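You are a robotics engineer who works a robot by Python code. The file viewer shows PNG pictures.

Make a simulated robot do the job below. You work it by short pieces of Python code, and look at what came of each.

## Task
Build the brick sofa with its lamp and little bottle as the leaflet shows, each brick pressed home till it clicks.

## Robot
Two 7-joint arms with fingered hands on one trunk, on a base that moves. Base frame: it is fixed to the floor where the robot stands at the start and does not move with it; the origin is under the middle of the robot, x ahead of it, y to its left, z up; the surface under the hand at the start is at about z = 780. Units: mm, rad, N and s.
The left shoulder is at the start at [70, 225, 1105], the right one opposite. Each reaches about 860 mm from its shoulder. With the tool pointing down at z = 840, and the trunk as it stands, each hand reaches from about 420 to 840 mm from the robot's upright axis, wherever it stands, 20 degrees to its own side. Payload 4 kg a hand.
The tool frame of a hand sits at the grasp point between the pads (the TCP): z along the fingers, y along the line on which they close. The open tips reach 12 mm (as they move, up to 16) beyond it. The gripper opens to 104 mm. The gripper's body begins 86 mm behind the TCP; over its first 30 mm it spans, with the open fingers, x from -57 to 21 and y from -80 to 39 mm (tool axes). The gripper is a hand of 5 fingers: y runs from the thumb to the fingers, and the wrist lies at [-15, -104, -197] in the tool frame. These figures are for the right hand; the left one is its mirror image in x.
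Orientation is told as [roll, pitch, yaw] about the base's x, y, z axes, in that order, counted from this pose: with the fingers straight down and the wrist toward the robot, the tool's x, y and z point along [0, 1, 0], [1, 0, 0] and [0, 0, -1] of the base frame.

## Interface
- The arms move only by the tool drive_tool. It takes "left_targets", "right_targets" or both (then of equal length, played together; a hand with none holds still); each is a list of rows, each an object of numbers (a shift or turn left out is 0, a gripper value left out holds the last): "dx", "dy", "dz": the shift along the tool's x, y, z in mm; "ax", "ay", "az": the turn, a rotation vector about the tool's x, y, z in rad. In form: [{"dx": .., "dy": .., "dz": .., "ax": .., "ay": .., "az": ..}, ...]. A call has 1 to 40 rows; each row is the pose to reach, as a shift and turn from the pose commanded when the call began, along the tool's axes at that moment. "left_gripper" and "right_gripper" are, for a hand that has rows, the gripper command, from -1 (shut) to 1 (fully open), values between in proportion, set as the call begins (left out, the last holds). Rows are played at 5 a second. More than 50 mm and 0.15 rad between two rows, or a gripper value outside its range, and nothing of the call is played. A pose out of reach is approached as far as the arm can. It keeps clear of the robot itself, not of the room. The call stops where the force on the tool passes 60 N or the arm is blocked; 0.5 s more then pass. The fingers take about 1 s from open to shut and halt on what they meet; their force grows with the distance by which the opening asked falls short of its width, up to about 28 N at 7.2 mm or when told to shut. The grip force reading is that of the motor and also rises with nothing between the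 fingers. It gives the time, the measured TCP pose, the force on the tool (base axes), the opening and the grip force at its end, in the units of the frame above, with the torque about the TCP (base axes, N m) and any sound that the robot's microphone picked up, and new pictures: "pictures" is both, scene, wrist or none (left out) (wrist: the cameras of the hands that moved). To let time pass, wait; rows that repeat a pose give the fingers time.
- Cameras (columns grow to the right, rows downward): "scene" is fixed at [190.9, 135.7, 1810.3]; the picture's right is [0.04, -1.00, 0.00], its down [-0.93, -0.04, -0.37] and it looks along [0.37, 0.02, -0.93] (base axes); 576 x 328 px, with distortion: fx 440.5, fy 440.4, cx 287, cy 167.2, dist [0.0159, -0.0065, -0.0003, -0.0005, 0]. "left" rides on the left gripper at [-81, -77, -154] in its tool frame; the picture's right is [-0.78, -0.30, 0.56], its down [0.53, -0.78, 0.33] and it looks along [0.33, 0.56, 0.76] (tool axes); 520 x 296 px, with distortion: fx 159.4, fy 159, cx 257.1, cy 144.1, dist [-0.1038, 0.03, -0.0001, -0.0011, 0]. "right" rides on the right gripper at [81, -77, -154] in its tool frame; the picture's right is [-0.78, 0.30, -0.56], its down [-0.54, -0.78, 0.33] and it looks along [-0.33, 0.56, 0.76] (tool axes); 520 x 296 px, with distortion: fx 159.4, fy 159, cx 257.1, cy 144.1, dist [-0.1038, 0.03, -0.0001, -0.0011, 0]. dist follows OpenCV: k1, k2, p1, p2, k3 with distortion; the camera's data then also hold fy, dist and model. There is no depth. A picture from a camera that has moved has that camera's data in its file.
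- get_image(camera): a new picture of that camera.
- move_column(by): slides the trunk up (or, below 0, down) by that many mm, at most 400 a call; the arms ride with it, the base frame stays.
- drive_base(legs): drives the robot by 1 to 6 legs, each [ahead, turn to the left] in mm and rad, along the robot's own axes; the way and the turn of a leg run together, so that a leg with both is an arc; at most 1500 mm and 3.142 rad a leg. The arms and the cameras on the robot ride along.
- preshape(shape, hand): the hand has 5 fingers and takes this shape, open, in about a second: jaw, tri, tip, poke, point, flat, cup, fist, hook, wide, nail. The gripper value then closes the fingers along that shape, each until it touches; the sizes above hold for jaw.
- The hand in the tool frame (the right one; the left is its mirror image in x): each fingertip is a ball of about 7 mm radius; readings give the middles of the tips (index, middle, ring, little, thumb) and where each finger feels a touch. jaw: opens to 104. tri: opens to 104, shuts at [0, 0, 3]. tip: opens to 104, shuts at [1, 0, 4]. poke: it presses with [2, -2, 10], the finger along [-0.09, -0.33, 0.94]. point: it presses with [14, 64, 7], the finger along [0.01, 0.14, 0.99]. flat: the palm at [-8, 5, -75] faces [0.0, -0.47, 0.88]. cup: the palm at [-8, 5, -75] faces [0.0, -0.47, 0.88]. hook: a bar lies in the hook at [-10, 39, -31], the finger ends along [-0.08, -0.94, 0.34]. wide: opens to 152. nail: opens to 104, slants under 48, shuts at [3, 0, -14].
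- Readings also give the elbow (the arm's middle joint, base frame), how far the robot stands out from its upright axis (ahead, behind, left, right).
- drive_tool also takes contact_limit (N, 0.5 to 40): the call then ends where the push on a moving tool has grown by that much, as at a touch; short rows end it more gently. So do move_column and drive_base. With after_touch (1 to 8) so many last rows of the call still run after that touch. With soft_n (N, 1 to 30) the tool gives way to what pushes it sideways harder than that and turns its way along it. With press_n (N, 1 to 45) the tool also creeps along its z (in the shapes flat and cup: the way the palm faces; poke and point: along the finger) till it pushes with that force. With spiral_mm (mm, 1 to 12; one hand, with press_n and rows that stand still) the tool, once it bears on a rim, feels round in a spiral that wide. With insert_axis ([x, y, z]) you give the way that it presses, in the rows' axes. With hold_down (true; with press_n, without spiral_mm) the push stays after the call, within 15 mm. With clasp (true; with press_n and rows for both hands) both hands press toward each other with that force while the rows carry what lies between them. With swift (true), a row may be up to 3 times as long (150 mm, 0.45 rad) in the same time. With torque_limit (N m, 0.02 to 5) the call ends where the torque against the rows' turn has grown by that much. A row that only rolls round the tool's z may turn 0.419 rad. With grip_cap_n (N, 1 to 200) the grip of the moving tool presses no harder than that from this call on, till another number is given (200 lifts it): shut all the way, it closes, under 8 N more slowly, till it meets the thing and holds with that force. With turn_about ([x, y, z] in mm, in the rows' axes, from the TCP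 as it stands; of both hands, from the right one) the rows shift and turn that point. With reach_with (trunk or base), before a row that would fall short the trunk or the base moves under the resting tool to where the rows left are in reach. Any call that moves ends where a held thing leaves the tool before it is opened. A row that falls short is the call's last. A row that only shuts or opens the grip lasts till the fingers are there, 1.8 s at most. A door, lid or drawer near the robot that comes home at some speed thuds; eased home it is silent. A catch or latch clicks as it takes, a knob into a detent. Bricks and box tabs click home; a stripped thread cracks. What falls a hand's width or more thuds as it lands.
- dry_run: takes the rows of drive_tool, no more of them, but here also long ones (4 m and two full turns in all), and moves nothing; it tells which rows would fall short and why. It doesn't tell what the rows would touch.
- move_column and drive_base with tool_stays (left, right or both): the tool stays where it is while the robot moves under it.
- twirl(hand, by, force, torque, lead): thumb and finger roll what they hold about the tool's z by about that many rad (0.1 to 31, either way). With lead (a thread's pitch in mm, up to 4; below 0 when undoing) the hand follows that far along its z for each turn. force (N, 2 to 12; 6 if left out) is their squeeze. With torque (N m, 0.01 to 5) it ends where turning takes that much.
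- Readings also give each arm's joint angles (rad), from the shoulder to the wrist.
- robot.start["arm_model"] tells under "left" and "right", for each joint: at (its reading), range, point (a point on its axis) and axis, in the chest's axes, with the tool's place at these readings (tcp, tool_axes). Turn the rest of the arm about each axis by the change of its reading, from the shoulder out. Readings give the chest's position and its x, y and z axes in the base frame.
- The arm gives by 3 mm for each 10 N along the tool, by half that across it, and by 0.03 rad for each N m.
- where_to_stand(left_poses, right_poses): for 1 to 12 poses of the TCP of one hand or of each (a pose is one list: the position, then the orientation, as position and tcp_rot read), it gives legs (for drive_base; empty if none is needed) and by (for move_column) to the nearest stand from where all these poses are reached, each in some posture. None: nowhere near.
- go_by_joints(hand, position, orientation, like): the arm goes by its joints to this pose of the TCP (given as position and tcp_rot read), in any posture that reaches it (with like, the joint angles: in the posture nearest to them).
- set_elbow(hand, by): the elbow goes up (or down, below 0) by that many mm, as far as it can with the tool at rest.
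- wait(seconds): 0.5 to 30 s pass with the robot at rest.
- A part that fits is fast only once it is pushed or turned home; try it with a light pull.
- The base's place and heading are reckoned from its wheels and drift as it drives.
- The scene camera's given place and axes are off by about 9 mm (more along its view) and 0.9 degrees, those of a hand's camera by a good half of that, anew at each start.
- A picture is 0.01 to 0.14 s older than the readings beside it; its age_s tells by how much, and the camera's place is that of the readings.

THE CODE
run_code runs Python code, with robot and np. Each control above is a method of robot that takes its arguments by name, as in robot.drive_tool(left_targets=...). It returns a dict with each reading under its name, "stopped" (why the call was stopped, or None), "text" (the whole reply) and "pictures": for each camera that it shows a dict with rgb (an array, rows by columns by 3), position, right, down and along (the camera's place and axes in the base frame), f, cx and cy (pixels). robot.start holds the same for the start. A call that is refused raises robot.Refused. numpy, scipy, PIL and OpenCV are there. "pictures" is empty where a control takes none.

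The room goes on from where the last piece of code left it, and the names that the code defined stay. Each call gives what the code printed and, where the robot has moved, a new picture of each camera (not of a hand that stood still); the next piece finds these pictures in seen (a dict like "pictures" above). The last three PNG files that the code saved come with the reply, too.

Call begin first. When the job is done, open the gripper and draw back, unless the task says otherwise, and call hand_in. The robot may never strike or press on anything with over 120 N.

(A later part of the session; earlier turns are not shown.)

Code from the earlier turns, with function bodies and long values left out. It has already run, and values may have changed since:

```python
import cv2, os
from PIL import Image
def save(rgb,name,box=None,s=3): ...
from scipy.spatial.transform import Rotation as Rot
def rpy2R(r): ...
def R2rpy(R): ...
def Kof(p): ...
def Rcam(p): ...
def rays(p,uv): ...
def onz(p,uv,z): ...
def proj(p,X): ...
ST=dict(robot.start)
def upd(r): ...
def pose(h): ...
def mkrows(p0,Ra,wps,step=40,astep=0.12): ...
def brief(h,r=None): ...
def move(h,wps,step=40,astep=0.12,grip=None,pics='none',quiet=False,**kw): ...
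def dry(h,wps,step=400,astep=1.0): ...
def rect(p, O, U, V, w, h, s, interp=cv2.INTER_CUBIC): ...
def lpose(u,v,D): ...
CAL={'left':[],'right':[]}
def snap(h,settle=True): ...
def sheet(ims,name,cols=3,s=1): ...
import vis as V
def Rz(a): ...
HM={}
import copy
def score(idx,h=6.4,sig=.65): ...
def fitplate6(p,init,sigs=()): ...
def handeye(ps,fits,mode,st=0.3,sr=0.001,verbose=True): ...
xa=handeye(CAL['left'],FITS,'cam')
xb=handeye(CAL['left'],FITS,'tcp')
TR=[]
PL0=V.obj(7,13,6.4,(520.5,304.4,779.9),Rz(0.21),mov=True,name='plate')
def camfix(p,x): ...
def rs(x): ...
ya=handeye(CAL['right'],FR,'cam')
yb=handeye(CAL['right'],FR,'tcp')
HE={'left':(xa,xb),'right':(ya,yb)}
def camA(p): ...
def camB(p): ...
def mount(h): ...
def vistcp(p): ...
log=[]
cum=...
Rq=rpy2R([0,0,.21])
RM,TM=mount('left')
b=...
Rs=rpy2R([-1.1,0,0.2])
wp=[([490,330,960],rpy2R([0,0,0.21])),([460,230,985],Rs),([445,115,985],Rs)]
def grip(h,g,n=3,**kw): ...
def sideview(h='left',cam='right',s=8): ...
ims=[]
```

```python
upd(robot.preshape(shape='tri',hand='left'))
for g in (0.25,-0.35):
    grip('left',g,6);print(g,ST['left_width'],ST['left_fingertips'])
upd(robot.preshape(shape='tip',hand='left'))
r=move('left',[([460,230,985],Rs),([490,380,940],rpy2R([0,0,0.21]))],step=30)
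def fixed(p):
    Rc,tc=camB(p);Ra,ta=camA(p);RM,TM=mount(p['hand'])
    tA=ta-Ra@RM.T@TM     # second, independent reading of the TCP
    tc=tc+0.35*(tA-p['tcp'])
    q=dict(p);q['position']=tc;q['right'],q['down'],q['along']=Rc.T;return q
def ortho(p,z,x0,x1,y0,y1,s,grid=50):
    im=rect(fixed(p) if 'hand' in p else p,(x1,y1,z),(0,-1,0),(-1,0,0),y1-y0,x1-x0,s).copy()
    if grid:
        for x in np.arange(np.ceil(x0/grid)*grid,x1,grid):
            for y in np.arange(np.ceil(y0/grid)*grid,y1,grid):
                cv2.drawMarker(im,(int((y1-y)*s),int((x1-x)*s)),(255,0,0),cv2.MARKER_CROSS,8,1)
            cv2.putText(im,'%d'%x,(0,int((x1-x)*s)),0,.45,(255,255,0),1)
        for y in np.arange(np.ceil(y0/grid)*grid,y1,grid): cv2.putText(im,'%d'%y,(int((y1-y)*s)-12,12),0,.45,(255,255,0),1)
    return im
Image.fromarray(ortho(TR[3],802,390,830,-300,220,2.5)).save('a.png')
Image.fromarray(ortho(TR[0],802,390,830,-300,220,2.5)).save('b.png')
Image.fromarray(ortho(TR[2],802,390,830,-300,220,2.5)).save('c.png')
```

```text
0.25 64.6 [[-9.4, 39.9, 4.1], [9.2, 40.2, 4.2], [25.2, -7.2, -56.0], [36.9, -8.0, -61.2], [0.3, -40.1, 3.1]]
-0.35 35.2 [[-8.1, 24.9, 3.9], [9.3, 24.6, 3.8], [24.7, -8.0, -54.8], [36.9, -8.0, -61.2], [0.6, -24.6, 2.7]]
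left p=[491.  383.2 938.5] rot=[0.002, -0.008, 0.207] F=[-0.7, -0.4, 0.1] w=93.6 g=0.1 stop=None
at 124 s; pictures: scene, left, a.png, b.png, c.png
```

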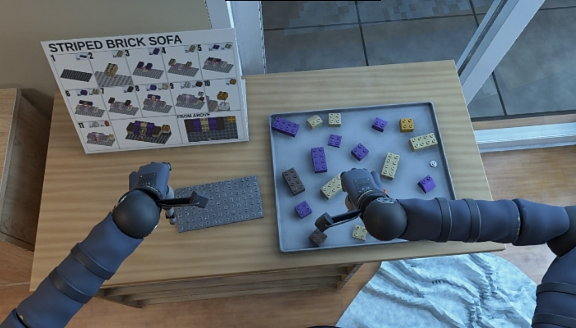

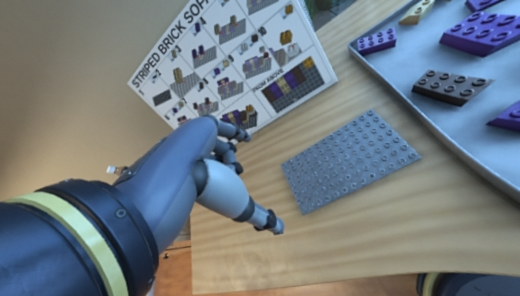

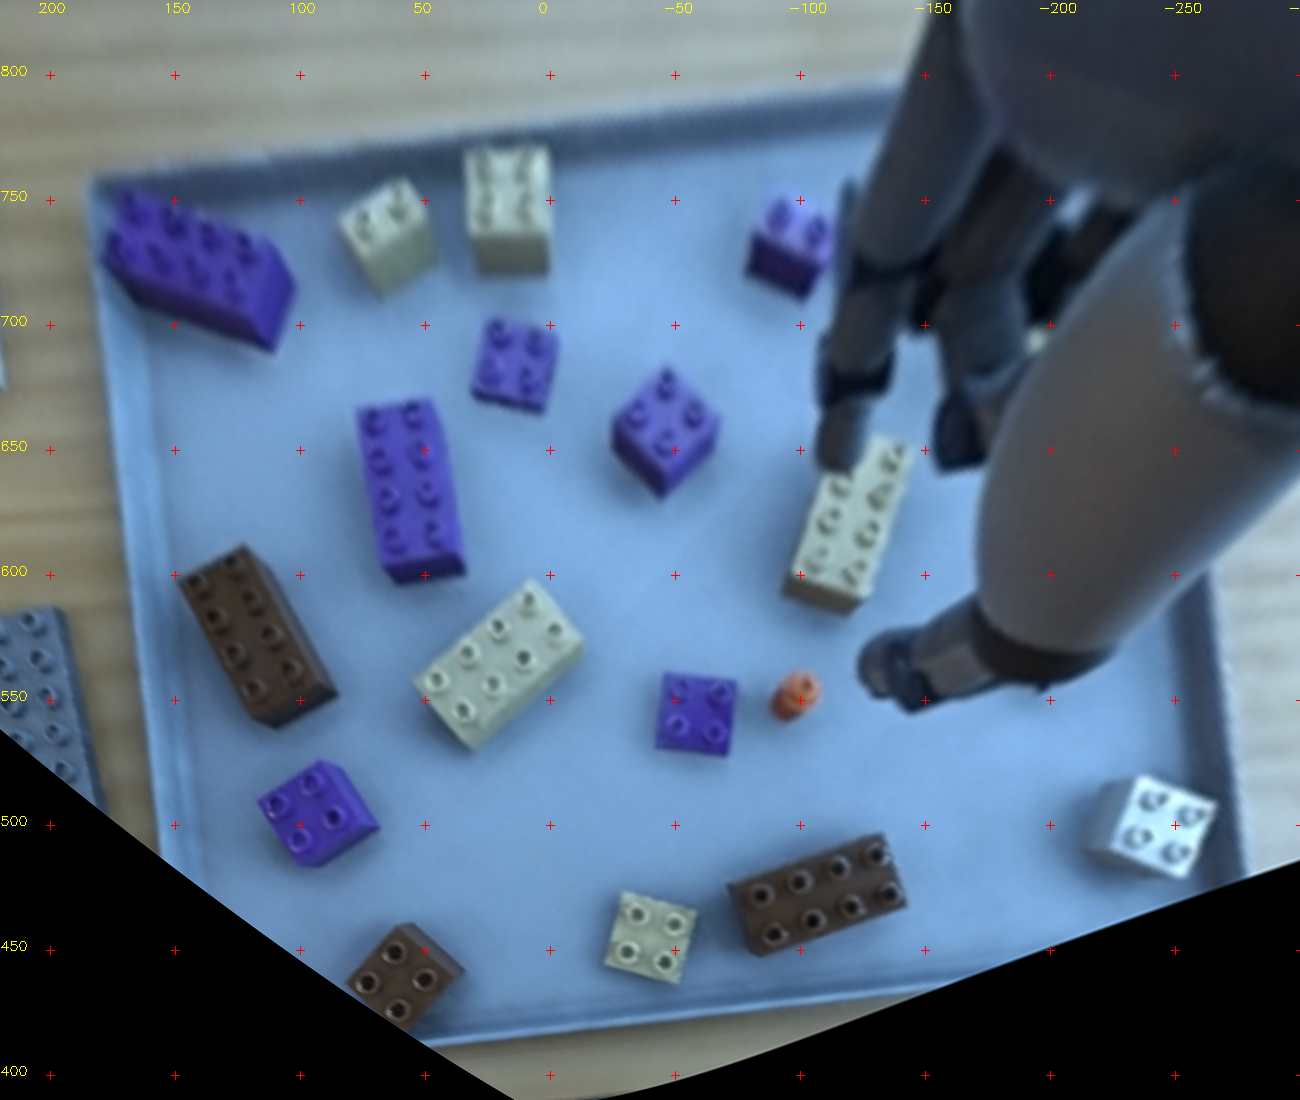

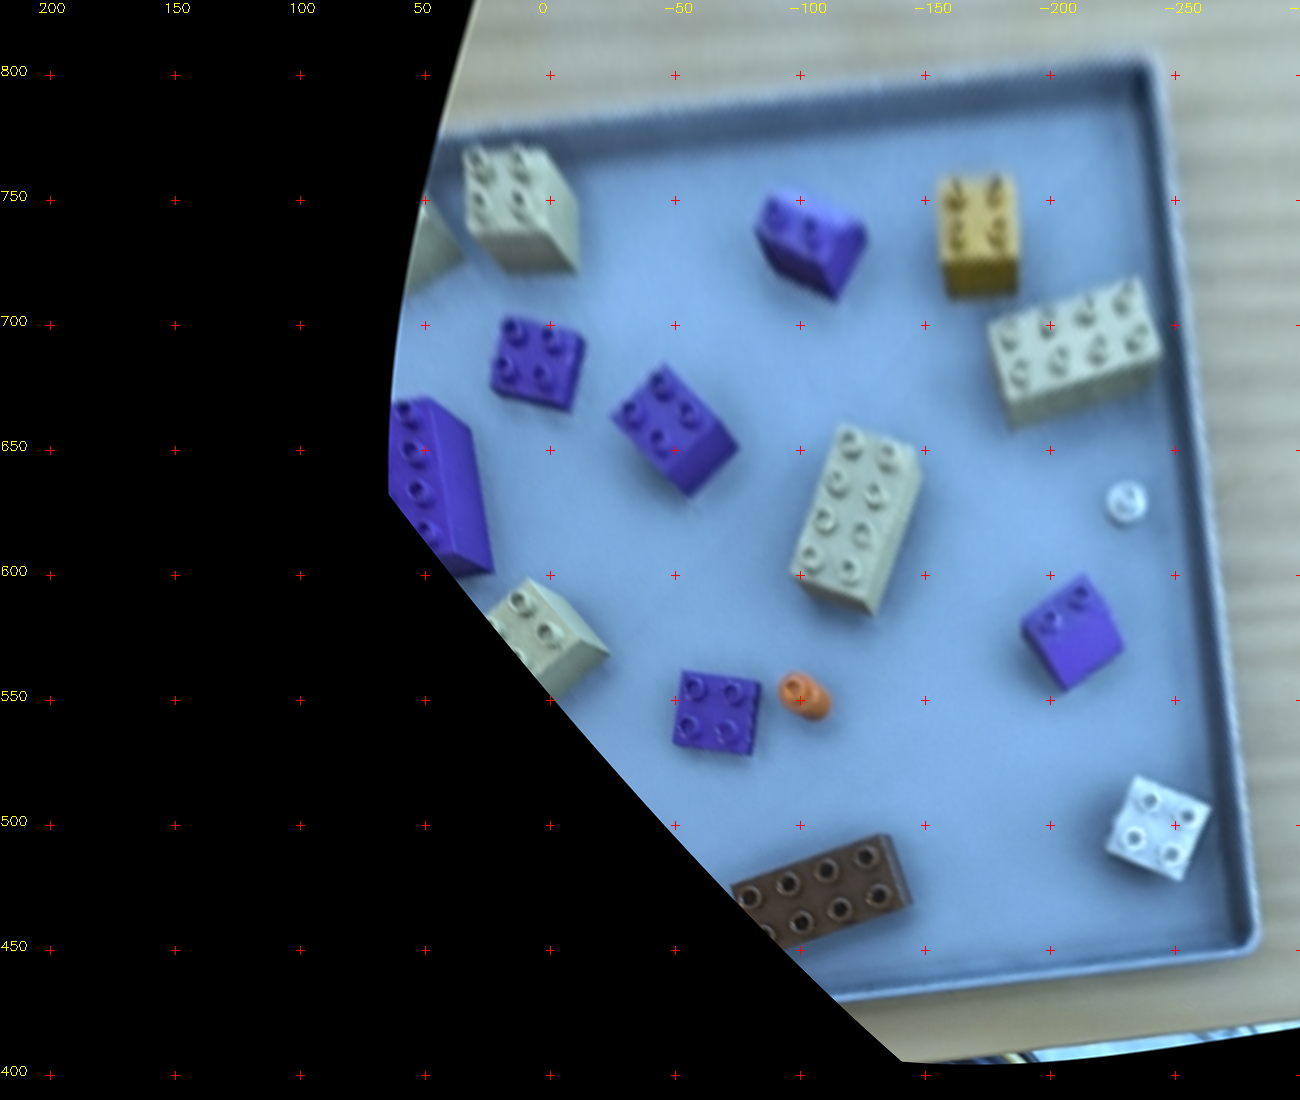

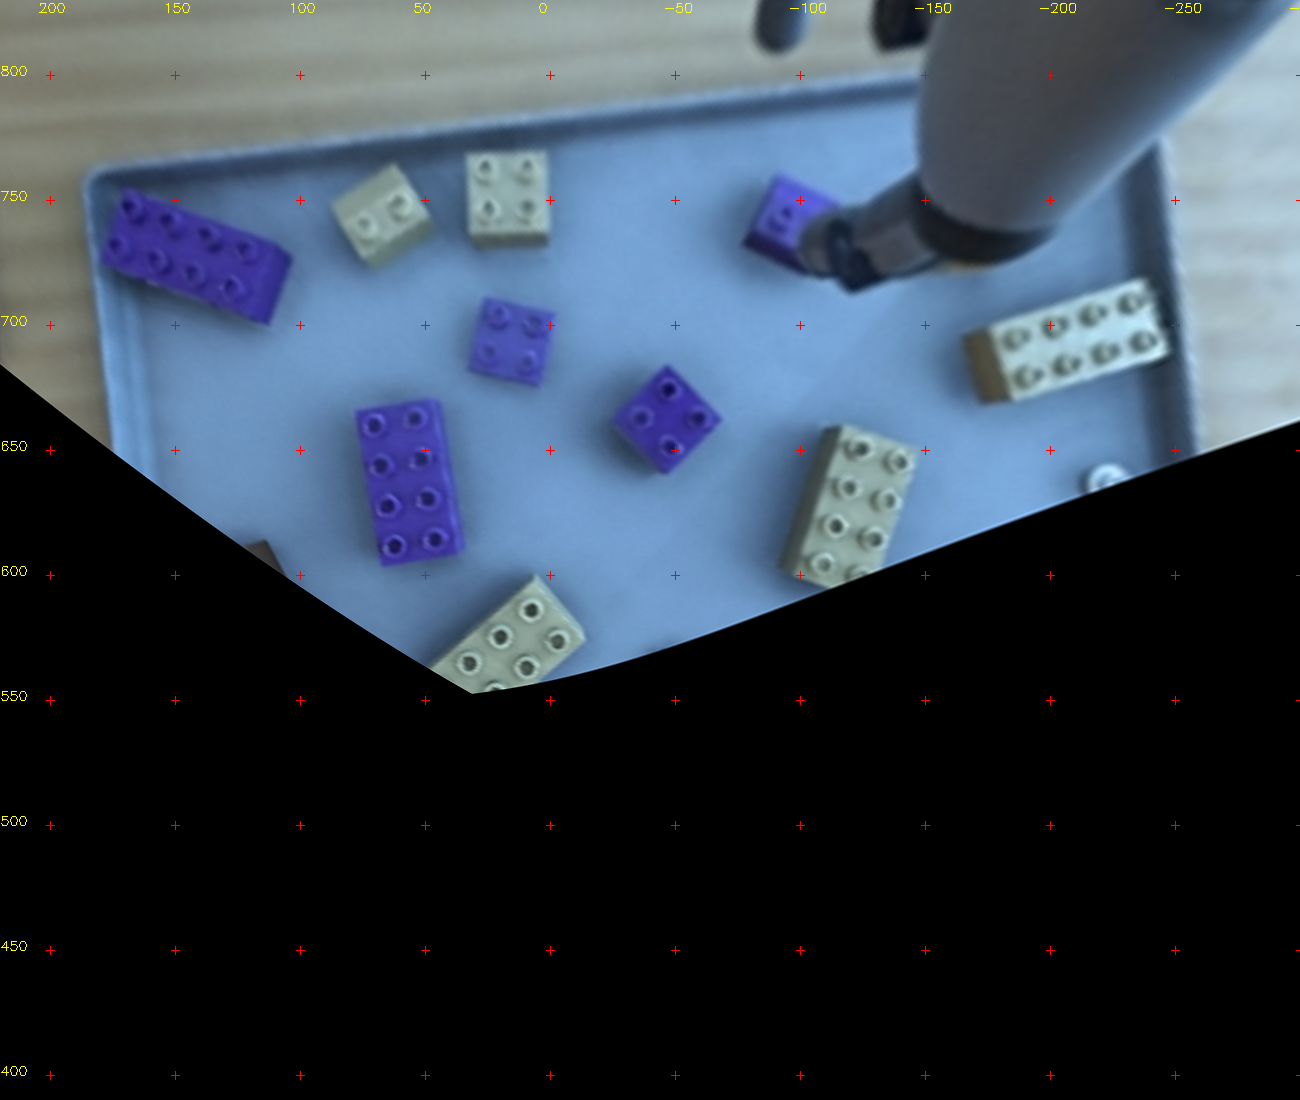

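```python
ZT=783.0;HB=19.2;HP=6.4
ini=dict(P24a=(4,2,HB,732,144,1.236),P24b=(4,2,HB,637,57,.16),T24a=(4,2,HB,566,21,-.853),T24b=(4,2,HB,626,-124,-.306),T24c=(4,2,HB,695,-210,-1.31),
B24a=(4,2,HB,576,121,.44),B24b=(4,2,HB,473,-108,-1.235),P22a=(2,2,HB,663,-47,.78),P22b=(2,2,HB,505,96,.51),T22=(2,2,HB,753,17,.02),G22=(2,2,HB,744,-171,.03),W22=(2,2,HB,499,-244,-.36),B22=(2,2,HB,440,60,-.72),
Ppa=(2,2,HP,695,15,-.2),Ppb=(2,2,HP,549,-61,-.1),Tp=(2,2,HP,454,-42,-.2),Ts=(2,2,HB,748,68,-2.64),Psa=(2,2,HB,745,-101,2.65),Psb=(2,2,HB,579,-211,.66),Or=(1,1,HB,554,-99,0),Wr=(1,1,HP,633,-229,0))
PARTS={}
for k,(nx,ny,h,x,y,a) in ini.items():
    PARTS[k]=V.obj(nx,ny,h,(x,y,ZT),Rz(a),kind='slope' if k in('Ts','Psa','Psb') else 'round' if nx==1 else 'box',mov=True,name=k)
def view(p,mask=None):
    q=fixed(p);return (p,Rcam(q),q['position'],HM[p['hand']] if mask is None else mask)
def visible(v,o):
    c=(V.corners(o)-v[2])@v[1]
    if c[:,2].min()<20 or np.abs(c[:,:2]/c[:,2:]).max()>2: return False
    uv=V.cproj(v[0],c)
    if uv.min()<2 or uv[:,0].max()>517 or uv[:,1].max()>293: return False
    return not v[3][uv[:,1].astype(int),uv[:,0].astype(int)].any()
def yaw(o): return float(np.arctan2(o['R'][1,0],o['R'][0,0]))
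VS=[view(p) for p in TR+CAL['right'][:1]]
ims=[]
for k,o in PARTS.items():
    vs=[v for v in VS if visible(v,o)]
    f=V.fit(vs,[o],[10,10,5,0,0,.3 if o['nx']>1 else 0],iters=10,sigs=(2,1.5,1),ss=3,ground=0,sig=.85)
    print(k,len(vs),o['t'],round(yaw(o),3),np.array(f['rms']),f['it'])
    j=int(np.argmax([x['n'] for x in f['outs']]));im=V.vis(vs[j][0],f['outs'][j],3);ims.append(cv2.resize(im,(480,160)))
sheet(ims,'a.png',4)
```

```text
P24a 4 [729.17 145.12 783.6 ] 1.227 [ 6.7 10.   6.5 11. ] 9
P24b 3 [637.28  57.41 782.88] 0.168 [7.7 7.1 7.8] 6
T24a 1 [565.84  20.74 783.45] -0.856 [8.3] 10
T24b 1 [ 625.55 -120.84  782.53] -0.328 [8.3] 8
T24c 3 [ 693.74 -210.09  784.07] -1.27 [11.2 10.4  9.8] 7
B24a 3 [577.6  121.6  781.96] 0.498 [6.4 7.4 8.9] 9
B24b 1 [ 471.89 -109.52  779.4 ] -1.234 [7.] 9
P22a 4 [662.4  -46.58 783.81] 0.773 [7.3 7.2 7.3 8.6] 7
P22b 2 [504.94  96.38 782.52] 0.567 [6.6 8.3] 9
T22 4 [752.75  17.22 783.51] 0.031 [9.5 8.5 8.2 9.7] 7
G22 3 [ 742.66 -171.6   783.52] 0.065 [8.6 7.2 9.2] 8
W22 2 [ 498.77 -242.45  785.6 ] -0.395 [11.5 10.9] 10
B22 1 [439.36  58.5  778.38] -0.726 [8.1] 7
Ppa 3 [696.23  16.5  783.36] -0.231 [6.9 5.8 5.7] 7
Ppb 3 [547.56 -60.06 784.51] -0.137 [ 7.2  8.4 15.5] 10
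Tp 1 [453.78 -40.81 784.49] -0.262 [10.6] 10
Ts 3 [750.65  71.19 782.58] -2.575 [9.  8.5 8.6] 8
Psa 2 [ 745.63 -102.05  783.62] 2.7 [6.5 6.9] 8
Psb 2 [ 578.98 -210.42  784.3 ] 0.622 [ 6.9 14.8] 9
Or 3 [553.13 -99.66 784.34] 0.0 [ 5.2  4.9 11. ] 7
Wr 2 [ 635.79 -232.69  784.01] 0.0 [3.9 7.2] 9
at 124 s; pictures: a.png
```

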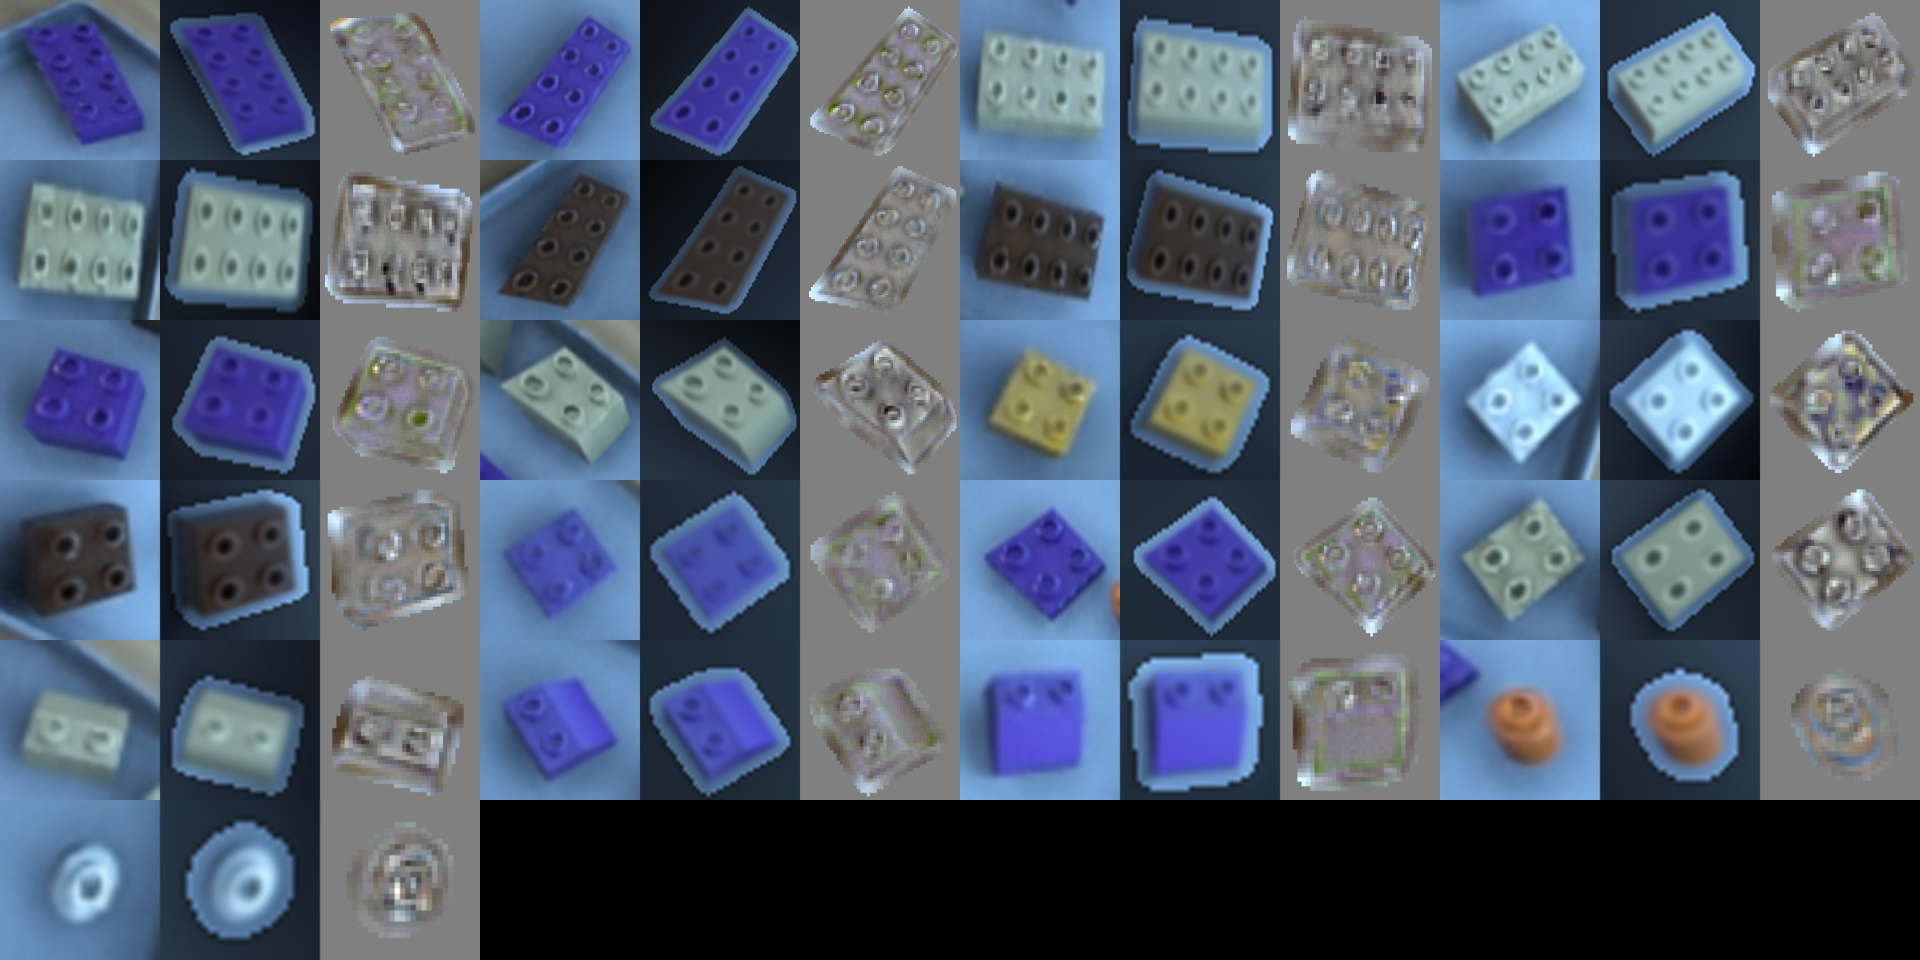

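```python
def lin(p,g=2.2):
    q=dict(p);q['rgb']=(np.asarray(p['rgb'],np.float32)/140)**g*(200/g);return q
for g in (1.0,1.6,2.2):
    out=[]
    for k in ('B22','B24b','W22','T24a','T24c','P22b','Tp'):
        zs=[]
        for v in VS:
            if not visible(v,PARTS[k]): continue
            o=copy.deepcopy(PARTS[k]);f=V.fit([(lin(v[0],g),)+v[1:]],[o],[10,10,10,0,0,.3],iters=8,ss=3,ground=0,sig=.85);zs.append(round(o['t'][2],1))
        out.append((k,np.array(zs).tolist()))
    print(g,out)
for g in (1.0,2.2):
    for i in (0,2,4,8):
        p=CAL['left'][i];o=copy.deepcopy(PL0);v=view(p)
        f=V.fit([(lin(p,g),)+v[1:]],[o],[30,30,30,.2,.2,.2],iters=10,sigs=(1,),ss=2,ground=0,sig=.9);print(g,i,o['t'],Rot.from_matrix(o['R']).as_rotvec()*1000,np.array(f['rms']))
```

```text
1.0 [('B22', [778.4]), ('B24b', [779.4]), ('W22', [786.9, 786.2]), ('T24a', [783.5]), ('T24c', [785.1, 784.6, 783.1]), ('P22b', [779.0, 780.3]), ('Tp', [784.6])]
1.6 [('B22', [779.8]), ('B24b', [779.9]), ('W22', [785.8, 784.1]), ('T24a', [783.2]), ('T24c', [783.8, 784.0, 781.9]), ('P22b', [779.9, 780.8]), ('Tp', [784.2])]
2.2 [('B22', [782.4]), ('B24b', [781.8]), ('W22', [785.1, 782.5]), ('T24a', [782.8]), ('T24c', [782.7, 783.6, 780.8]), ('P22b', [780.6, 781.5]), ('Tp', [783.2])]
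1.0 0 [520.32 304.59 780.98] [  0.98   0.14 209.78] [8.9]
1.0 2 [520.52 304.08 779.06] [ -2.49 -13.24 208.15] [10.6]
1.0 4 [519.62 304.25 780.02] [  1.84   2.77 206.76] [9.3]
1.0 8 [520.2  303.73 781.65] [  0.21  20.73 204.68] [7.7]
2.2 0 [520.34 304.65 780.99] [  0.82  -0.06 210.12] [6.9]
2.2 2 [520.52 304.17 779.1 ] [ -2.73 -13.66 208.48] [9.]
2.2 4 [519.61 304.29 780.05] [  1.71   3.37 207.11] [7.2]
2.2 8 [520.4  303.81 781.52] [  7.81  14.02 206.9 ] [7.1]
at 124 s; pictures: none, as the robot has not moved
```

```python
ZT=782.6
for k,o in PARTS.items():
    vs=[(lin(v[0]),)+v[1:] for v in VS if visible(v,o)];o['t'][2]=ZT
    V.fit(vs,[o],[10,10,0,0,0,.3 if o['nx']>1 else 0],iters=6,ss=3,ground=0,sig=.85)
def gcmd(w): return float(np.clip(w/52-1,-1,1))
def Rd(a): return rpy2R([0,0,a])
def bodymask(h):
    m=np.zeros((296,520),np.uint8)
    cv2.fillPoly(m,[np.array([(0,195),(45,185),(60,175),(110,175),(140,143),(200,110),(218,112),(240,132),(240,165),(243,185),(250,215),(238,224),(200,207),(162,258),(160,296),(0,296)])],1)
    return (m>0) if h=='left' else np.roll(m[:,::-1],-5,1)>0
def fingermask(p,shape,grow=1.2,front=None):
    # capsules from the tips back along the fingers; front: object that may hide them
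    h=p['hand'];RM,TM=mount(h);m=np.zeros((296*4,520*4),np.uint8);ms=[]
    tips=p['tips'];sx=1 if h=='left' else -1
    ch=[]
    ids=[0,1] if shape=='tri' else [0]
    for i in ids:
        t=tips[i]
        if shape=='nail': ch.append([(t,7.3),(t+[0,18,-5],7.5),(np.array([t[0],t[1]*.6+32,-45]),9)])
        else: ch.append([(t,7.3),(t+[0,7,-16],7.5),(np.array([t[0],t[1]*.5+28,-40]),9)])
    t=tips[4]
    if shape=='nail': th=[(t,7.5),(t+[0,-20,-7],9),(np.array([0,t[1]*.5-28,-60]),13)]
    else: th=[(t,7.5),(t+[0,-9,-20],9),(np.array([0,t[1]*.5-22,-55]),12)]
    def draw(chs):
        m=np.zeros((296*4,520*4),np.uint8)
        sp=np.array([[np.cos(a)*np.cos(b),np.sin(a)*np.cos(b),np.sin(b)] for a in np.arange(0,6.28,.5) for b in(-1.2,-.6,0,.6,1.2)])
        for c in chs:
            for (a,ra),(b,rb) in zip(c[:-1],c[1:]):
                P=np.vstack([a+sp*(ra+grow),b+sp*(rb+grow)]);uv=V.cproj(p,(P-TM)@RM)
                cv2.fillConvexPoly(m,cv2.convexHull(np.round(uv*4+1.5).astype(np.int32)),255)
        return cv2.resize(m,(520,296),interpolation=cv2.INTER_AREA)>100
    mf=draw(ch)|bodymask(h);mt=draw([th])
    if front is not None:
        v=view(p);box=V.roi(p,v[1],v[2],[front],3);r=V.render(p,v[1],v[2],[front],box,2)
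        s=np.zeros((296,520),np.uint8);s[box[1]:box[3],box[0]:box[2]]=cv2.resize((r['I']>=0).reshape(r['sh']).astype(np.float32),(box[2]-box[0],box[3]-box[1]),interpolation=cv2.INTER_AREA)>.99
        mf=(draw(ch)&~(cv2.erode(s,np.ones((3,3),np.uint8))>0))|(bodymask(h)&~(s>0))
    return mf|mt
def tcpof(v):
    RM,TM=mount(v[0]['hand']);R=v[1]@RM.T;return v[2]-R@TM,R
def look(h,front=None):
    p=snap(h);return view(lin(p),fingermask(p,ST[h+'_shape'],front=front)),p
def overlay(p,v,objs,s=8,m=14,mask=True,box=None):
    if box is None: box=V.roi(p,v[1],v[2],[o for o in objs],m)
    x0,y0,x1,y1=box;im=cv2.resize(np.ascontiguousarray(p['rgb'][y0:y1,x0:x1]).astype(np.uint8),None,fx=s,fy=s,interpolation=cv2.INTER_CUBIC);im0=im.copy()
    ss=4;r=V.render(p,v[1],v[2],objs,box,ss);L=(r['L'].astype(np.int32)+20*r['I']).reshape(r['sh']).astype(np.float32);L=cv2.resize(L,(im.shape[1],im.shape[0]),interpolation=cv2.INTER_NEAREST)
    e=np.zeros(L.shape,bool);e[:-1]|=L[:-1]!=L[1:];e[:,:-1]|=L[:,:-1]!=L[:,1:];im[e]=(im[e]*.3+np.array([255,40,40])*.7)
    if mask:
        M=cv2.resize(v[3][y0:y1,x0:x1].astype(np.uint8),(im.shape[1],im.shape[0]),interpolation=cv2.INTER_NEAREST);im[(M-cv2.erode(M,np.ones((3,3),np.uint8)))>0]=(0,255,0)
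    return np.hstack([im0,im])
def out(im,name):
    if im.shape[1]>1800: im=cv2.resize(im,None,fx=1800/im.shape[1],fy=1800/im.shape[1],interpolation=cv2.INTER_AREA)
    Image.fromarray(im).save(name)
RPARK=([470,-300,980],Rd(0.0))
r=move('right',[([498,-20,960],Rd(0.2)),RPARK])
upd(robot.preshape(shape='tri',hand='left'))
o=PARTS['T24a'];a=yaw(o)
wp=[([o['t'][0],o['t'][1],900],Rd(a)),([o['t'][0],o['t'][1],835],Rd(a))]
print(dry('left',wp+[([o['t'][0],o['t'][1],798],Rd(a))],50,.15))
r=move('left',wp[:1],grip=gcmd(82));r=move('left',wp[1:],step=20)
v,p=look('left');f=V.fit([v],[o],[5,5,0,0,0,.1],iters=8,sigs=(1.5,),ss=3,ground=0,sig=.85)
t,R=tcpof(v);print(o['t'],yaw(o),f['rms'],'in tool',R.T@(o['t']-t),ST['left_fingertips'])
out(overlay(p,v,[o],m=30,s=7),'a.png')
```

```text
right p=[ 474.2 -299.8  978.5] rot=[0.004, 0.0, 0.0] F=[0.2, -0.3, -0.6] w=39.4 g=0.0 stop=None
every row is in reach
left fingertips at the last pose, as now bent (base frame): [[599.0, -29.0, 796.0], [613.0, -18.0, 795.0], [582.0, 43.0, 854.0], [591.0, 52.0, 860.0], [529.0, 66.0, 797.0]]
left p=[569.5  21.2 902. ] rot=[0.0, 0.0, -0.856] F=[-0.3, 0.7, 0.7] w=82.4 g=0.0 stop=None
left p=[564.6  20.9 833.7] rot=[0.0, -0.002, -0.856] F=[-0.3, -0.1, 0.3] w=82.4 g=0.1 stop=None
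[566.    20.32 782.6 ] -0.8724189006460985 [np.float64(13.7)] in tool [ 1.45  1.32 50.92] [[-8.4, 48.6, 4.5], [8.7, 48.3, 3.6], [24.7, -8.0, -54.8], [35.8, -8.1, -61.2], [0.0, -48.9, 1.9]]
at 134 s; pictures: scene, right, left, a.png
```

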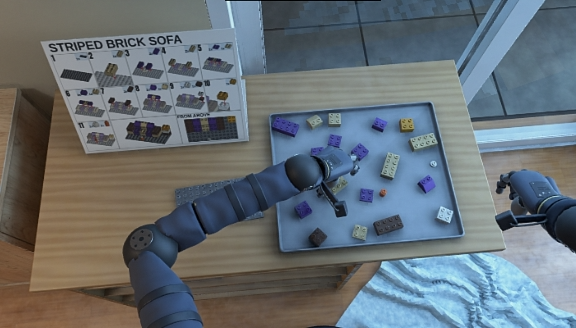

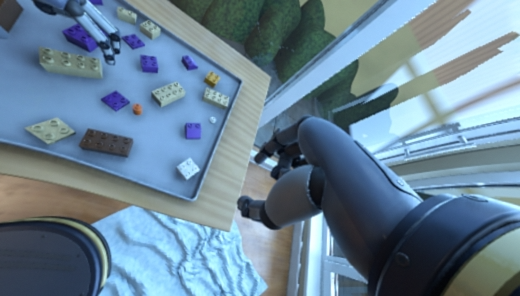

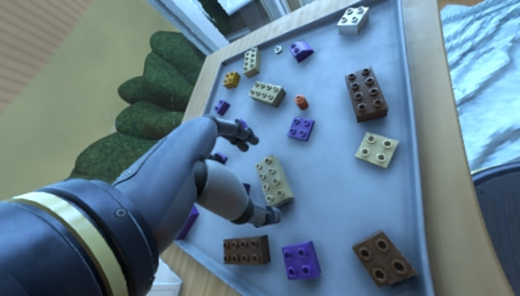

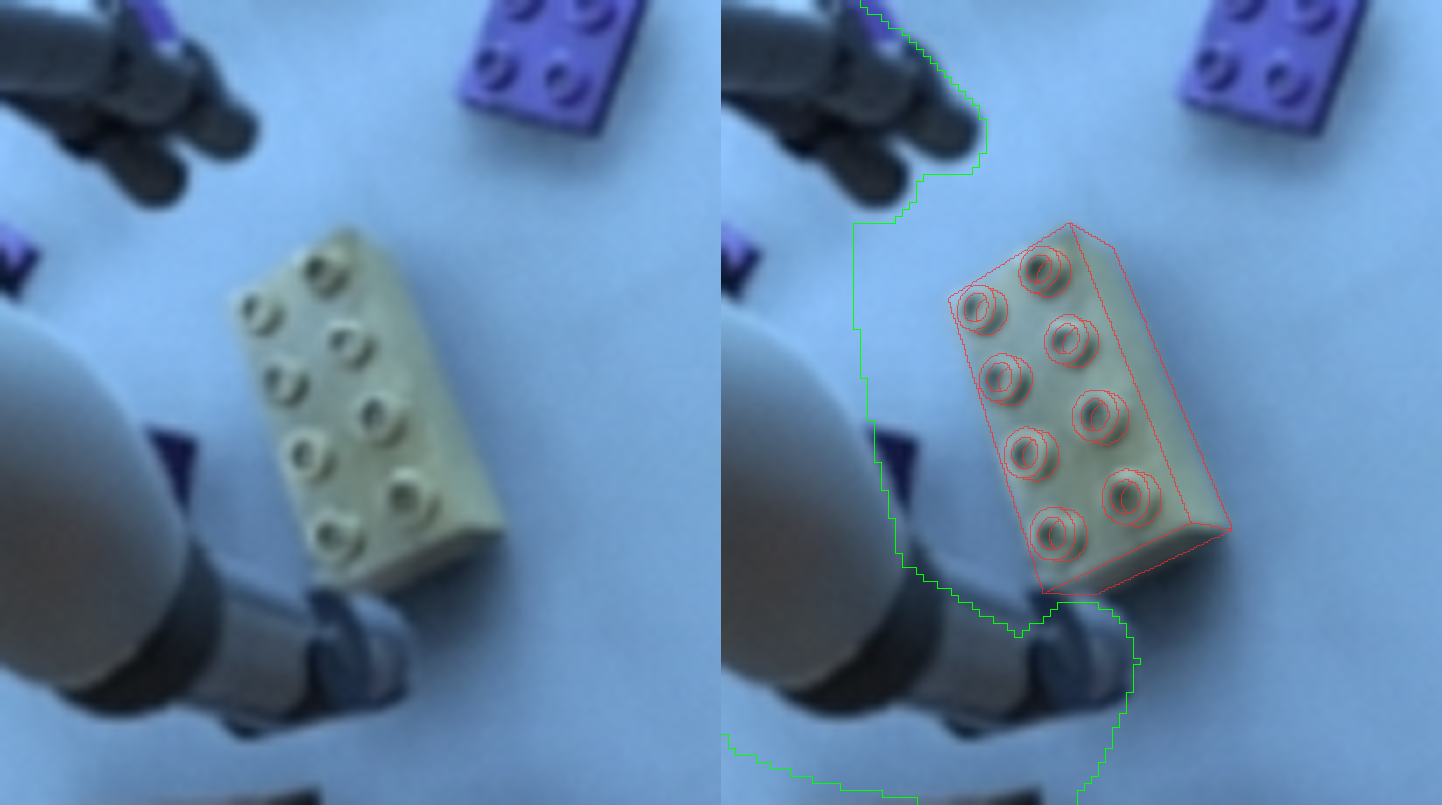

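```python
def fingermask(p,shape,grow=1.2,front=None):
    h=p['hand'];RM,TM=mount(h);tips=p['tips'];ch=[]
    for i in ([0,1] if shape=='tri' else [0]):
        t=tips[i]
        if shape=='nail': ch.append([(t,7.3),(t+[0,18,-5],7.5),(np.array([t[0],t[1]*.6+32,-45]),9)])
        else: ch.append([(t,7.3),(np.array([t[0],t[1]*.85+11,t[2]-17]),7.5),(np.array([t[0],t[1]*.5+28,-40]),9)])
    t=tips[4]
    if shape=='nail': th=[(t,7.5),(t+[0,-22,-7],10),(np.array([0,t[1]*.3-33,-60]),14)]
    else: th=[(t,8),(np.array([0,t[1]*.65-19,-25]),10),(np.array([0,t[1]*.3-28,-60]),14)]
    def draw(chs):
        m=np.zeros((296*4,520*4),np.uint8)
        sp=np.array([[np.cos(a)*np.cos(b),np.sin(a)*np.cos(b),np.sin(b)] for a in np.arange(0,6.28,.5) for b in(-1.2,-.6,0,.6,1.2)])
        for c in chs:
            for (a,ra),(b,rb) in zip(c[:-1],c[1:]):
                P=np.vstack([a+sp*(ra+grow),b+sp*(rb+grow)]);uv=V.cproj(p,(P-TM)@RM)
                cv2.fillConvexPoly(m,cv2.convexHull(np.round(uv*4+1.5).astype(np.int32)),255)
        return cv2.resize(m,(520,296),interpolation=cv2.INTER_AREA)>100
    mf=draw(ch)|bodymask(h);mt=draw([th])
    if front is not None:
        v=view(p);box=V.roi(p,v[1],v[2],[front],3);r=V.render(p,v[1],v[2],[front],box,2)
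        s=np.zeros((296,520),np.uint8);s[box[1]:box[3],box[0]:box[2]]=cv2.resize((r['I']>=0).reshape(r['sh']).astype(np.float32),(box[2]-box[0],box[3]-box[1]),interpolation=cv2.INTER_AREA)>.99
        mf=(draw(ch)&~(cv2.erode(s,np.ones((3,3),np.uint8))>0))|(bodymask(h)&~(s>0))
    return mf|mt
def wrap(a,m=2*np.pi): return (a+m/2)%m-m/2
def rel(h,d,rv=(0,0,0),n=None,step=8,extra=0,quiet=True,g=None,**kw):
    # world shift d and world turn rv, from the commanded pose
    R=pose(h)[1];dl=R.T@np.array(d,float);al=R.T@np.array(rv,float)
    if n is None: n=max(1,int(np.ceil(max(np.linalg.norm(dl)/step,np.linalg.norm(al)/.1))))
    rows=[dict(zip(('dx','dy','dz','ax','ay','az'),map(float,np.r_[dl,al]*min(i,n)/n))) for i in range(1,n+1+extra)]
    if g is not None: kw[h+'_gripper']=float(g)
    r=upd(robot.drive_tool(**{h+'_targets':rows},**kw))
    if not quiet or r['stopped']: brief(h,r)
    return r
def approach(h,o,a,zoff,ups,off=(0,0),name='a.png',tilt=None):
    # a: tool yaw minus part yaw; zoff: TCP height over the part's underside
    for up in ups:
        v,p=look(h,o);f=V.fit([v],[o],[4,4,0,0,0,.1 if o['nx']>1 else 0],iters=8,sigs=(1.2,),ss=3,ground=0,sig=.85)
        t,R=tcpof(v);Rt=Rd(yaw(o)+a) if tilt is None else Rd(yaw(o)+a)@Rot.from_rotvec(tilt).as_matrix()
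        d=o['t']+o['R']@np.r_[off,0]+[0,0,zoff+(up or 0)]-t;rv=Rot.from_matrix(Rt@R.T).as_rotvec()
        print(' part',o['t'],round(yaw(o),3),np.array(f['rms']),'move',d,rv*1000)
        if up is None: break
        r=rel(h,d,rv,step=6,contact_limit=5)
        if r['stopped']: break
    out(overlay(p,v,[o],m=22,s=7),name)
    return d
def extras(r):
    return {k:v for k,v in r.items() if not any(k.endswith(s) for s in('position','tcp_rot','contact_force','_torque','width','grip_force','shape','fingertips','angles','elbow','axes','heading','stands out','(down, up)','text','pictures','clock','z of'))}
approach('left',o,0,17.2,[14,0,None])
r=grip('left',-1,6);print(r['text'])
```

```text
part [565.96  20.31 782.6 ] -0.872 [12.5] move [  1.98  -0.14 -19.75] [  1.52   1.3  -15.76]
 part [566.67  18.75 782.6 ] -0.866 [11.2] move [  0.21  -0.16 -12.84] [ 2.87 -8.05  6.67]
 part [567.23  19.23 782.6 ] -0.871 [12.4] move [ 0.1  -0.47 -0.11] [ 1.88  5.52 -4.15]
clock: 140.6
left_position: [567.6, 17.4, 804.9]
left_tcp_rot: [0.003, -0.01, -0.868]
left_contact_force: [1.5, -0.4, 7.8]
left_mean force: [0.82, -0.87, 2.78]
left_torque: [0.05, 0.01, 0.05]
left_width: 51.1
left_grip_force: 0.0
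left_shape: tri
left_fingertips: [[-9.1, 24.4, 3.9], [9.1, 26.4, 5.4], [25.7, -7.0, -55.8], [35.8, -8.1, -61.2], [1.4, -46.4, 2.9]]
left_touch: [[-9.0, 22.0, 4.5], [9.0, 21.6, 4.7], -, -, [0.6, -42.9, 3.1]]
left_joint angles: [1.185, 0.52, -1.431, 1.609, 1.072, -0.888, 0.267]
left_elbow: [346.0, 370.5, 1021.8]
right_position: [473.6, -300.2, 979.2]
right_tcp_rot: [0.004, 0.0, 0.0]
right_contact_force: [0.3, 0.2, 0.2]
right_mean force: [0.22, 0.1, 0.06]
right_torque: [-0.01, -0.01, 0.01]
right_width: 39.7
right_grip_force: 0.1
right_shape: tip
right_fingertips: [[0.3, 27.2, 4.1], [-8.9, -3.9, -46.3], [-24.8, -7.5, -54.8], [-35.2, -7.6, -60.4], [0.4, -28.6, 3.3]]
right_joint angles: [1.613, 1.349, -1.45, 2.239, -1.974, 1.288, -2.199]
right_elbow: [163.5, -542.1, 1135.6]
left joints allow a turn about the tool's z of: [1.92, -3.142]
trunk travel left (down, up): [-625.0, 315.0]
robot x, y, heading: [-3.7, 0.3, -0.002]
stands out: [629.0, 270.0, 442.0, 612.0]
chest position: [-0.8, -0.2, 1130.1]
chest axes: [[1.0, 0.0, 0.0004], [0.0, 1.0, 0.0003], [-0.0004, -0.0003, 1.0]]
at 141 s; pictures: scene, left, a.png
```

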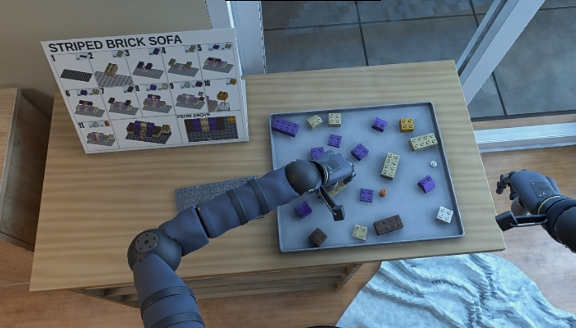

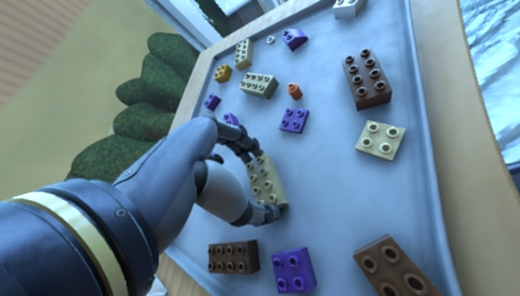

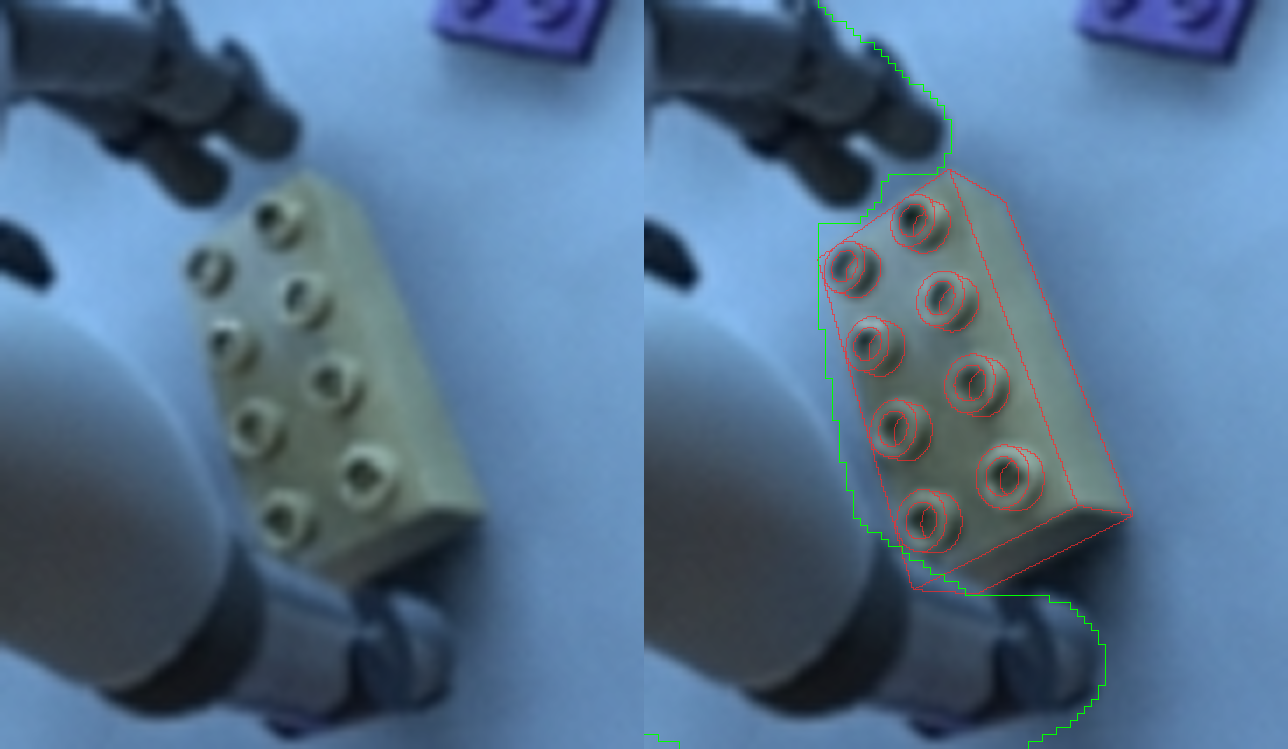

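```python
def st(h):
    print(h,ST[h+'_position'],ST[h+'_tcp_rot'],'F',ST.get(h+'_mean force'),'T',ST[h+'_torque'],'w',ST[h+'_width'],'g',ST[h+'_grip_force'],'tips',[ST[h+'_fingertips'][i] for i in ((0,1,4) if ST[h+'_shape'] in('tri','jaw') else (0,4))],'touch',ST.get(h+'_touch'))
def upd(r):
    for h in('left','right'):
        if h+'_position' in r: ST.pop(h+'_touch',None);ST.pop(h+'_mean force',None)
    for k,v in r.items():
        if k not in('pictures','text'): ST[k]=v
    return r
upd(robot.wait(seconds=1));st('left')
o['t']+=o['R']@[-10,0,0]
v,p=look('left',o);f=V.fit([v],[o],[5,5,3,.1,.1,.1],iters=14,sigs=(2,1.5,1),ss=3,ground=0,sig=.85)
t,R=tcpof(v);print(o['t'],Rot.from_matrix(o['R']).as_euler('ZYX'),f['rms'],'in tool',R.T@(o['t']-t))
out(overlay(p,v,[o],m=22,s=7),'a.png')
```

```text
left [566.3, 18.9, 802.5] [0.003, -0.008, -0.868] F [1.24, -1.15, 4.9] T [-0.08, -0.07, -0.03] w 42.9 g 28.1 tips [[-9.2, 22.7, 3.8], [8.5, 24.3, 3.8], [-0.7, -43.0, 2.4]] touch [[-9.3, 21.9, 4.0], [9.0, 21.6, 5.1], None, None, [0.0, -41.5, 2.9]]
[560.62  25.15 783.79] [-0.89 -0.01 -0.03] [np.float64(10.8)] in tool [-0.38 -8.39 18.04]
at 142 s; pictures: scene, left, a.png
```

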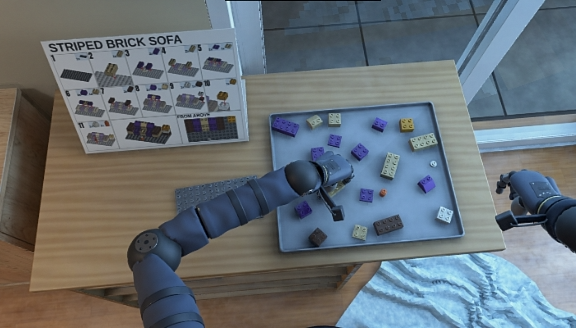

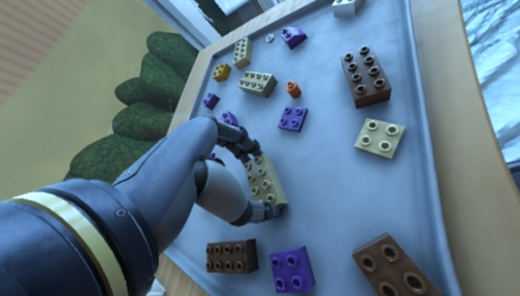

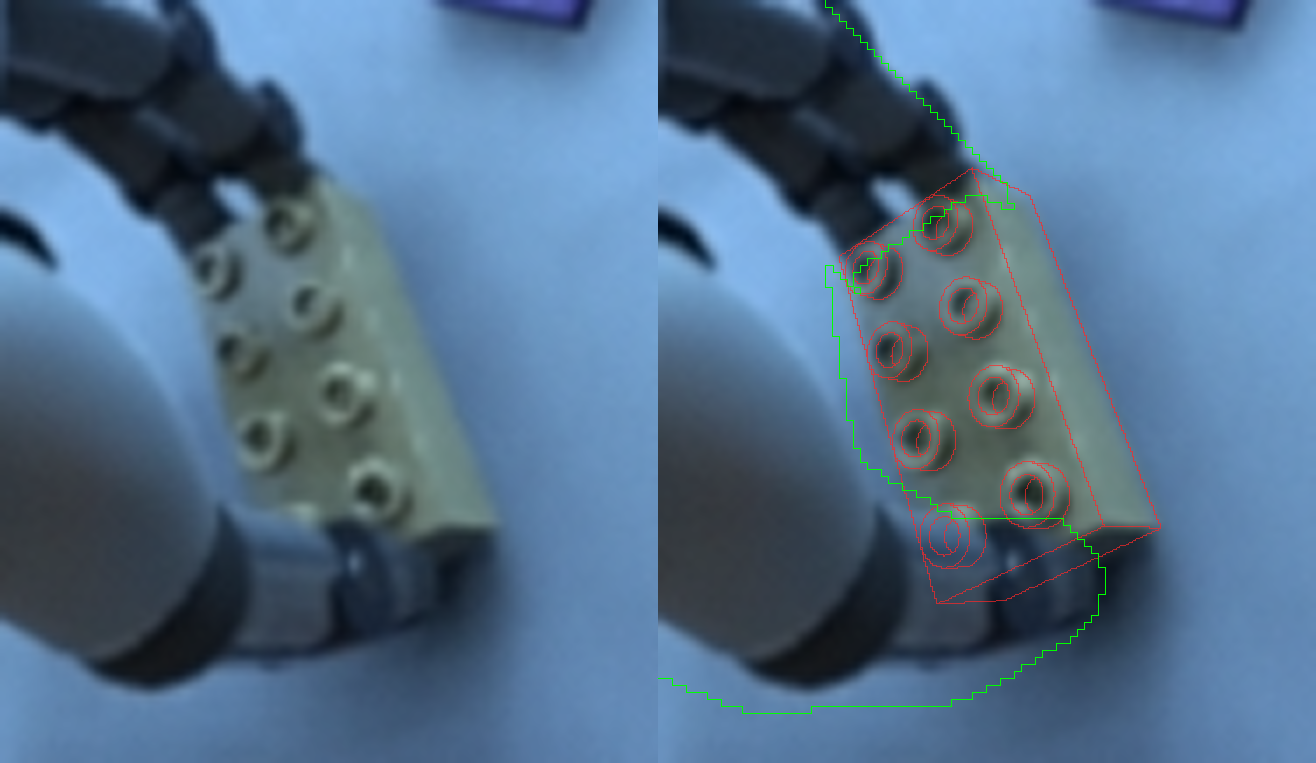

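```python
PL=copy.deepcopy(PL0);BUILT=[]   # (part, local position, local turn)
def cell(c0,nc,r0,nr,z): return np.array([(r0+nr/2-3.5)*16,(6.5-c0-nc/2)*16,6.4+z])
def scene_objs(mov):
    PL['mov']=mov;L=[PL]
    for o,lp in BUILT:
        o['t']=PL['t']+PL['R']@lp;o['R']=PL['R'].copy();o['mov']=mov;L.append(o)
    return L
HELD={}
def sethold(h,o,v):
    t,R=tcpof(v);HELD[h]=(o,R.T@(o['t']-t),R.T@o['R'])
def puthold(h,t,R):
    o,lt,lR=HELD[h];o['t']=t+R@lt;o['R']=R@lR;return o
def measure(h,lp,prior=(1.5,1.5,1,.04,.04,.04),sigs=(),name='a.png',psigs=(1,),verbose=True):
    p=snap(h);v=view(lin(p));t,R=tcpof(v);o=puthold(h,t,R)
    v=v[:3]+(fingermask(p,ST[h+'_shape'],front=o),)
    o['mov']=False;objs=scene_objs(True)+[o]
    PL['t'][2]=PL0['t'][2]
    f1=V.fit([v],objs,[3,3,1.5,0,0,.03],iters=5+len(psigs),sigs=psigs,ss=2,ground=0,sig=.9,tol=.03)
    objs=scene_objs(False)+[o];o['mov']=True
    f2=V.fit([v],objs,prior,iters=8+len(sigs),sigs=sigs,ss=3,sig=.85,margin=2)
    sethold(h,o,v)
    e=PL['R'].T@(o['t']-PL['t'])-lp;rv=Rot.from_matrix(PL['R'].T@o['R']).as_rotvec()
    if o['nx']==1: 
        zz=PL['R'].T@o['R'][:,2];rv=np.cross([0,0,1],zz)
    if verbose: print(' plate',PL['t'],round(yaw(PL),4),np.array(f1['rms']+f2['rms']),'inhand',HELD[h][1],'ERR',e,'rot',(rv*1000).round(0))
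    if name: out(overlay(p,v,objs,s=7,box=V.roi(p,v[1],v[2],[o],26)),name)
    return e,rv
def carry_pose(h,lp,up):
    o,lt,lR=HELD[h];R=PL['R']@lR.T
    return PL['t']+PL['R']@(lp+[0,0,up])-R@lt,R
sethold('left',o,v)
r=rel('left',(0,0,70),step=10);st('left')
LPs=cell(4,2,3,4,0);t1,R1=carry_pose('left',LPs,80);print(t1,R2rpy(R1))
r=move('left',[(t1,R1)],step=25,astep=.08);st('left')
r=move('left',[carry_pose('left',LPs,25)],step=15)
e,rv=measure('left',LPs,prior=(3,3,3,.1,.1,.1),sigs=(1.5,1))
```

```text
left [566.5, 20.6, 871.1] [0.004, -0.005, -0.868] F None T [0.02, 0.04, 0.02] w 37.9 g 27.9 tips [[-8.2, 21.9, 5.7], [10.2, 22.6, 5.3], [-0.7, -43.0, 2.4]] touch [[-8.0, 22.1, 5.5], [9.7, 20.6, 7.0], None, None, [-0.1, -41.6, 3.6]]
[547.17 334.93 883.99] [0.03 0.01 0.23]
left p=[545.9 334.4 885.7] rot=[0.04, 0.005, 0.237] F=[-0.4, 0.3, -0.8] w=37.4 g=28.5 stop=None
left [545.9, 334.4, 885.7] [0.04, 0.005, 0.237] F None T [0.02, 0.0, 0.02] w 37.4 g 28.5 tips [[-9.2, 21.6, 5.0], [10.6, 22.4, 4.7], [0.6, -43.0, 3.0]] touch [[-10.2, 20.7, 4.8], [11.0, 21.2, 6.6], None, None, [1.6, -41.7, 2.6]]
left p=[548.1 332.7 829.3] rot=[0.029, 0.01, 0.232] F=[0.1, 0.0, 0.5] w=37.4 g=27.6 stop=None
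 plate [520.91 303.27 781.02] 0.2056 [ 9.2 10.2] inhand [ 0.79 -8.92 18.75] ERR [-0.99  0.2  23.27] rot [11. 34. 19.]
at 149 s; pictures: scene, left, a.png
```

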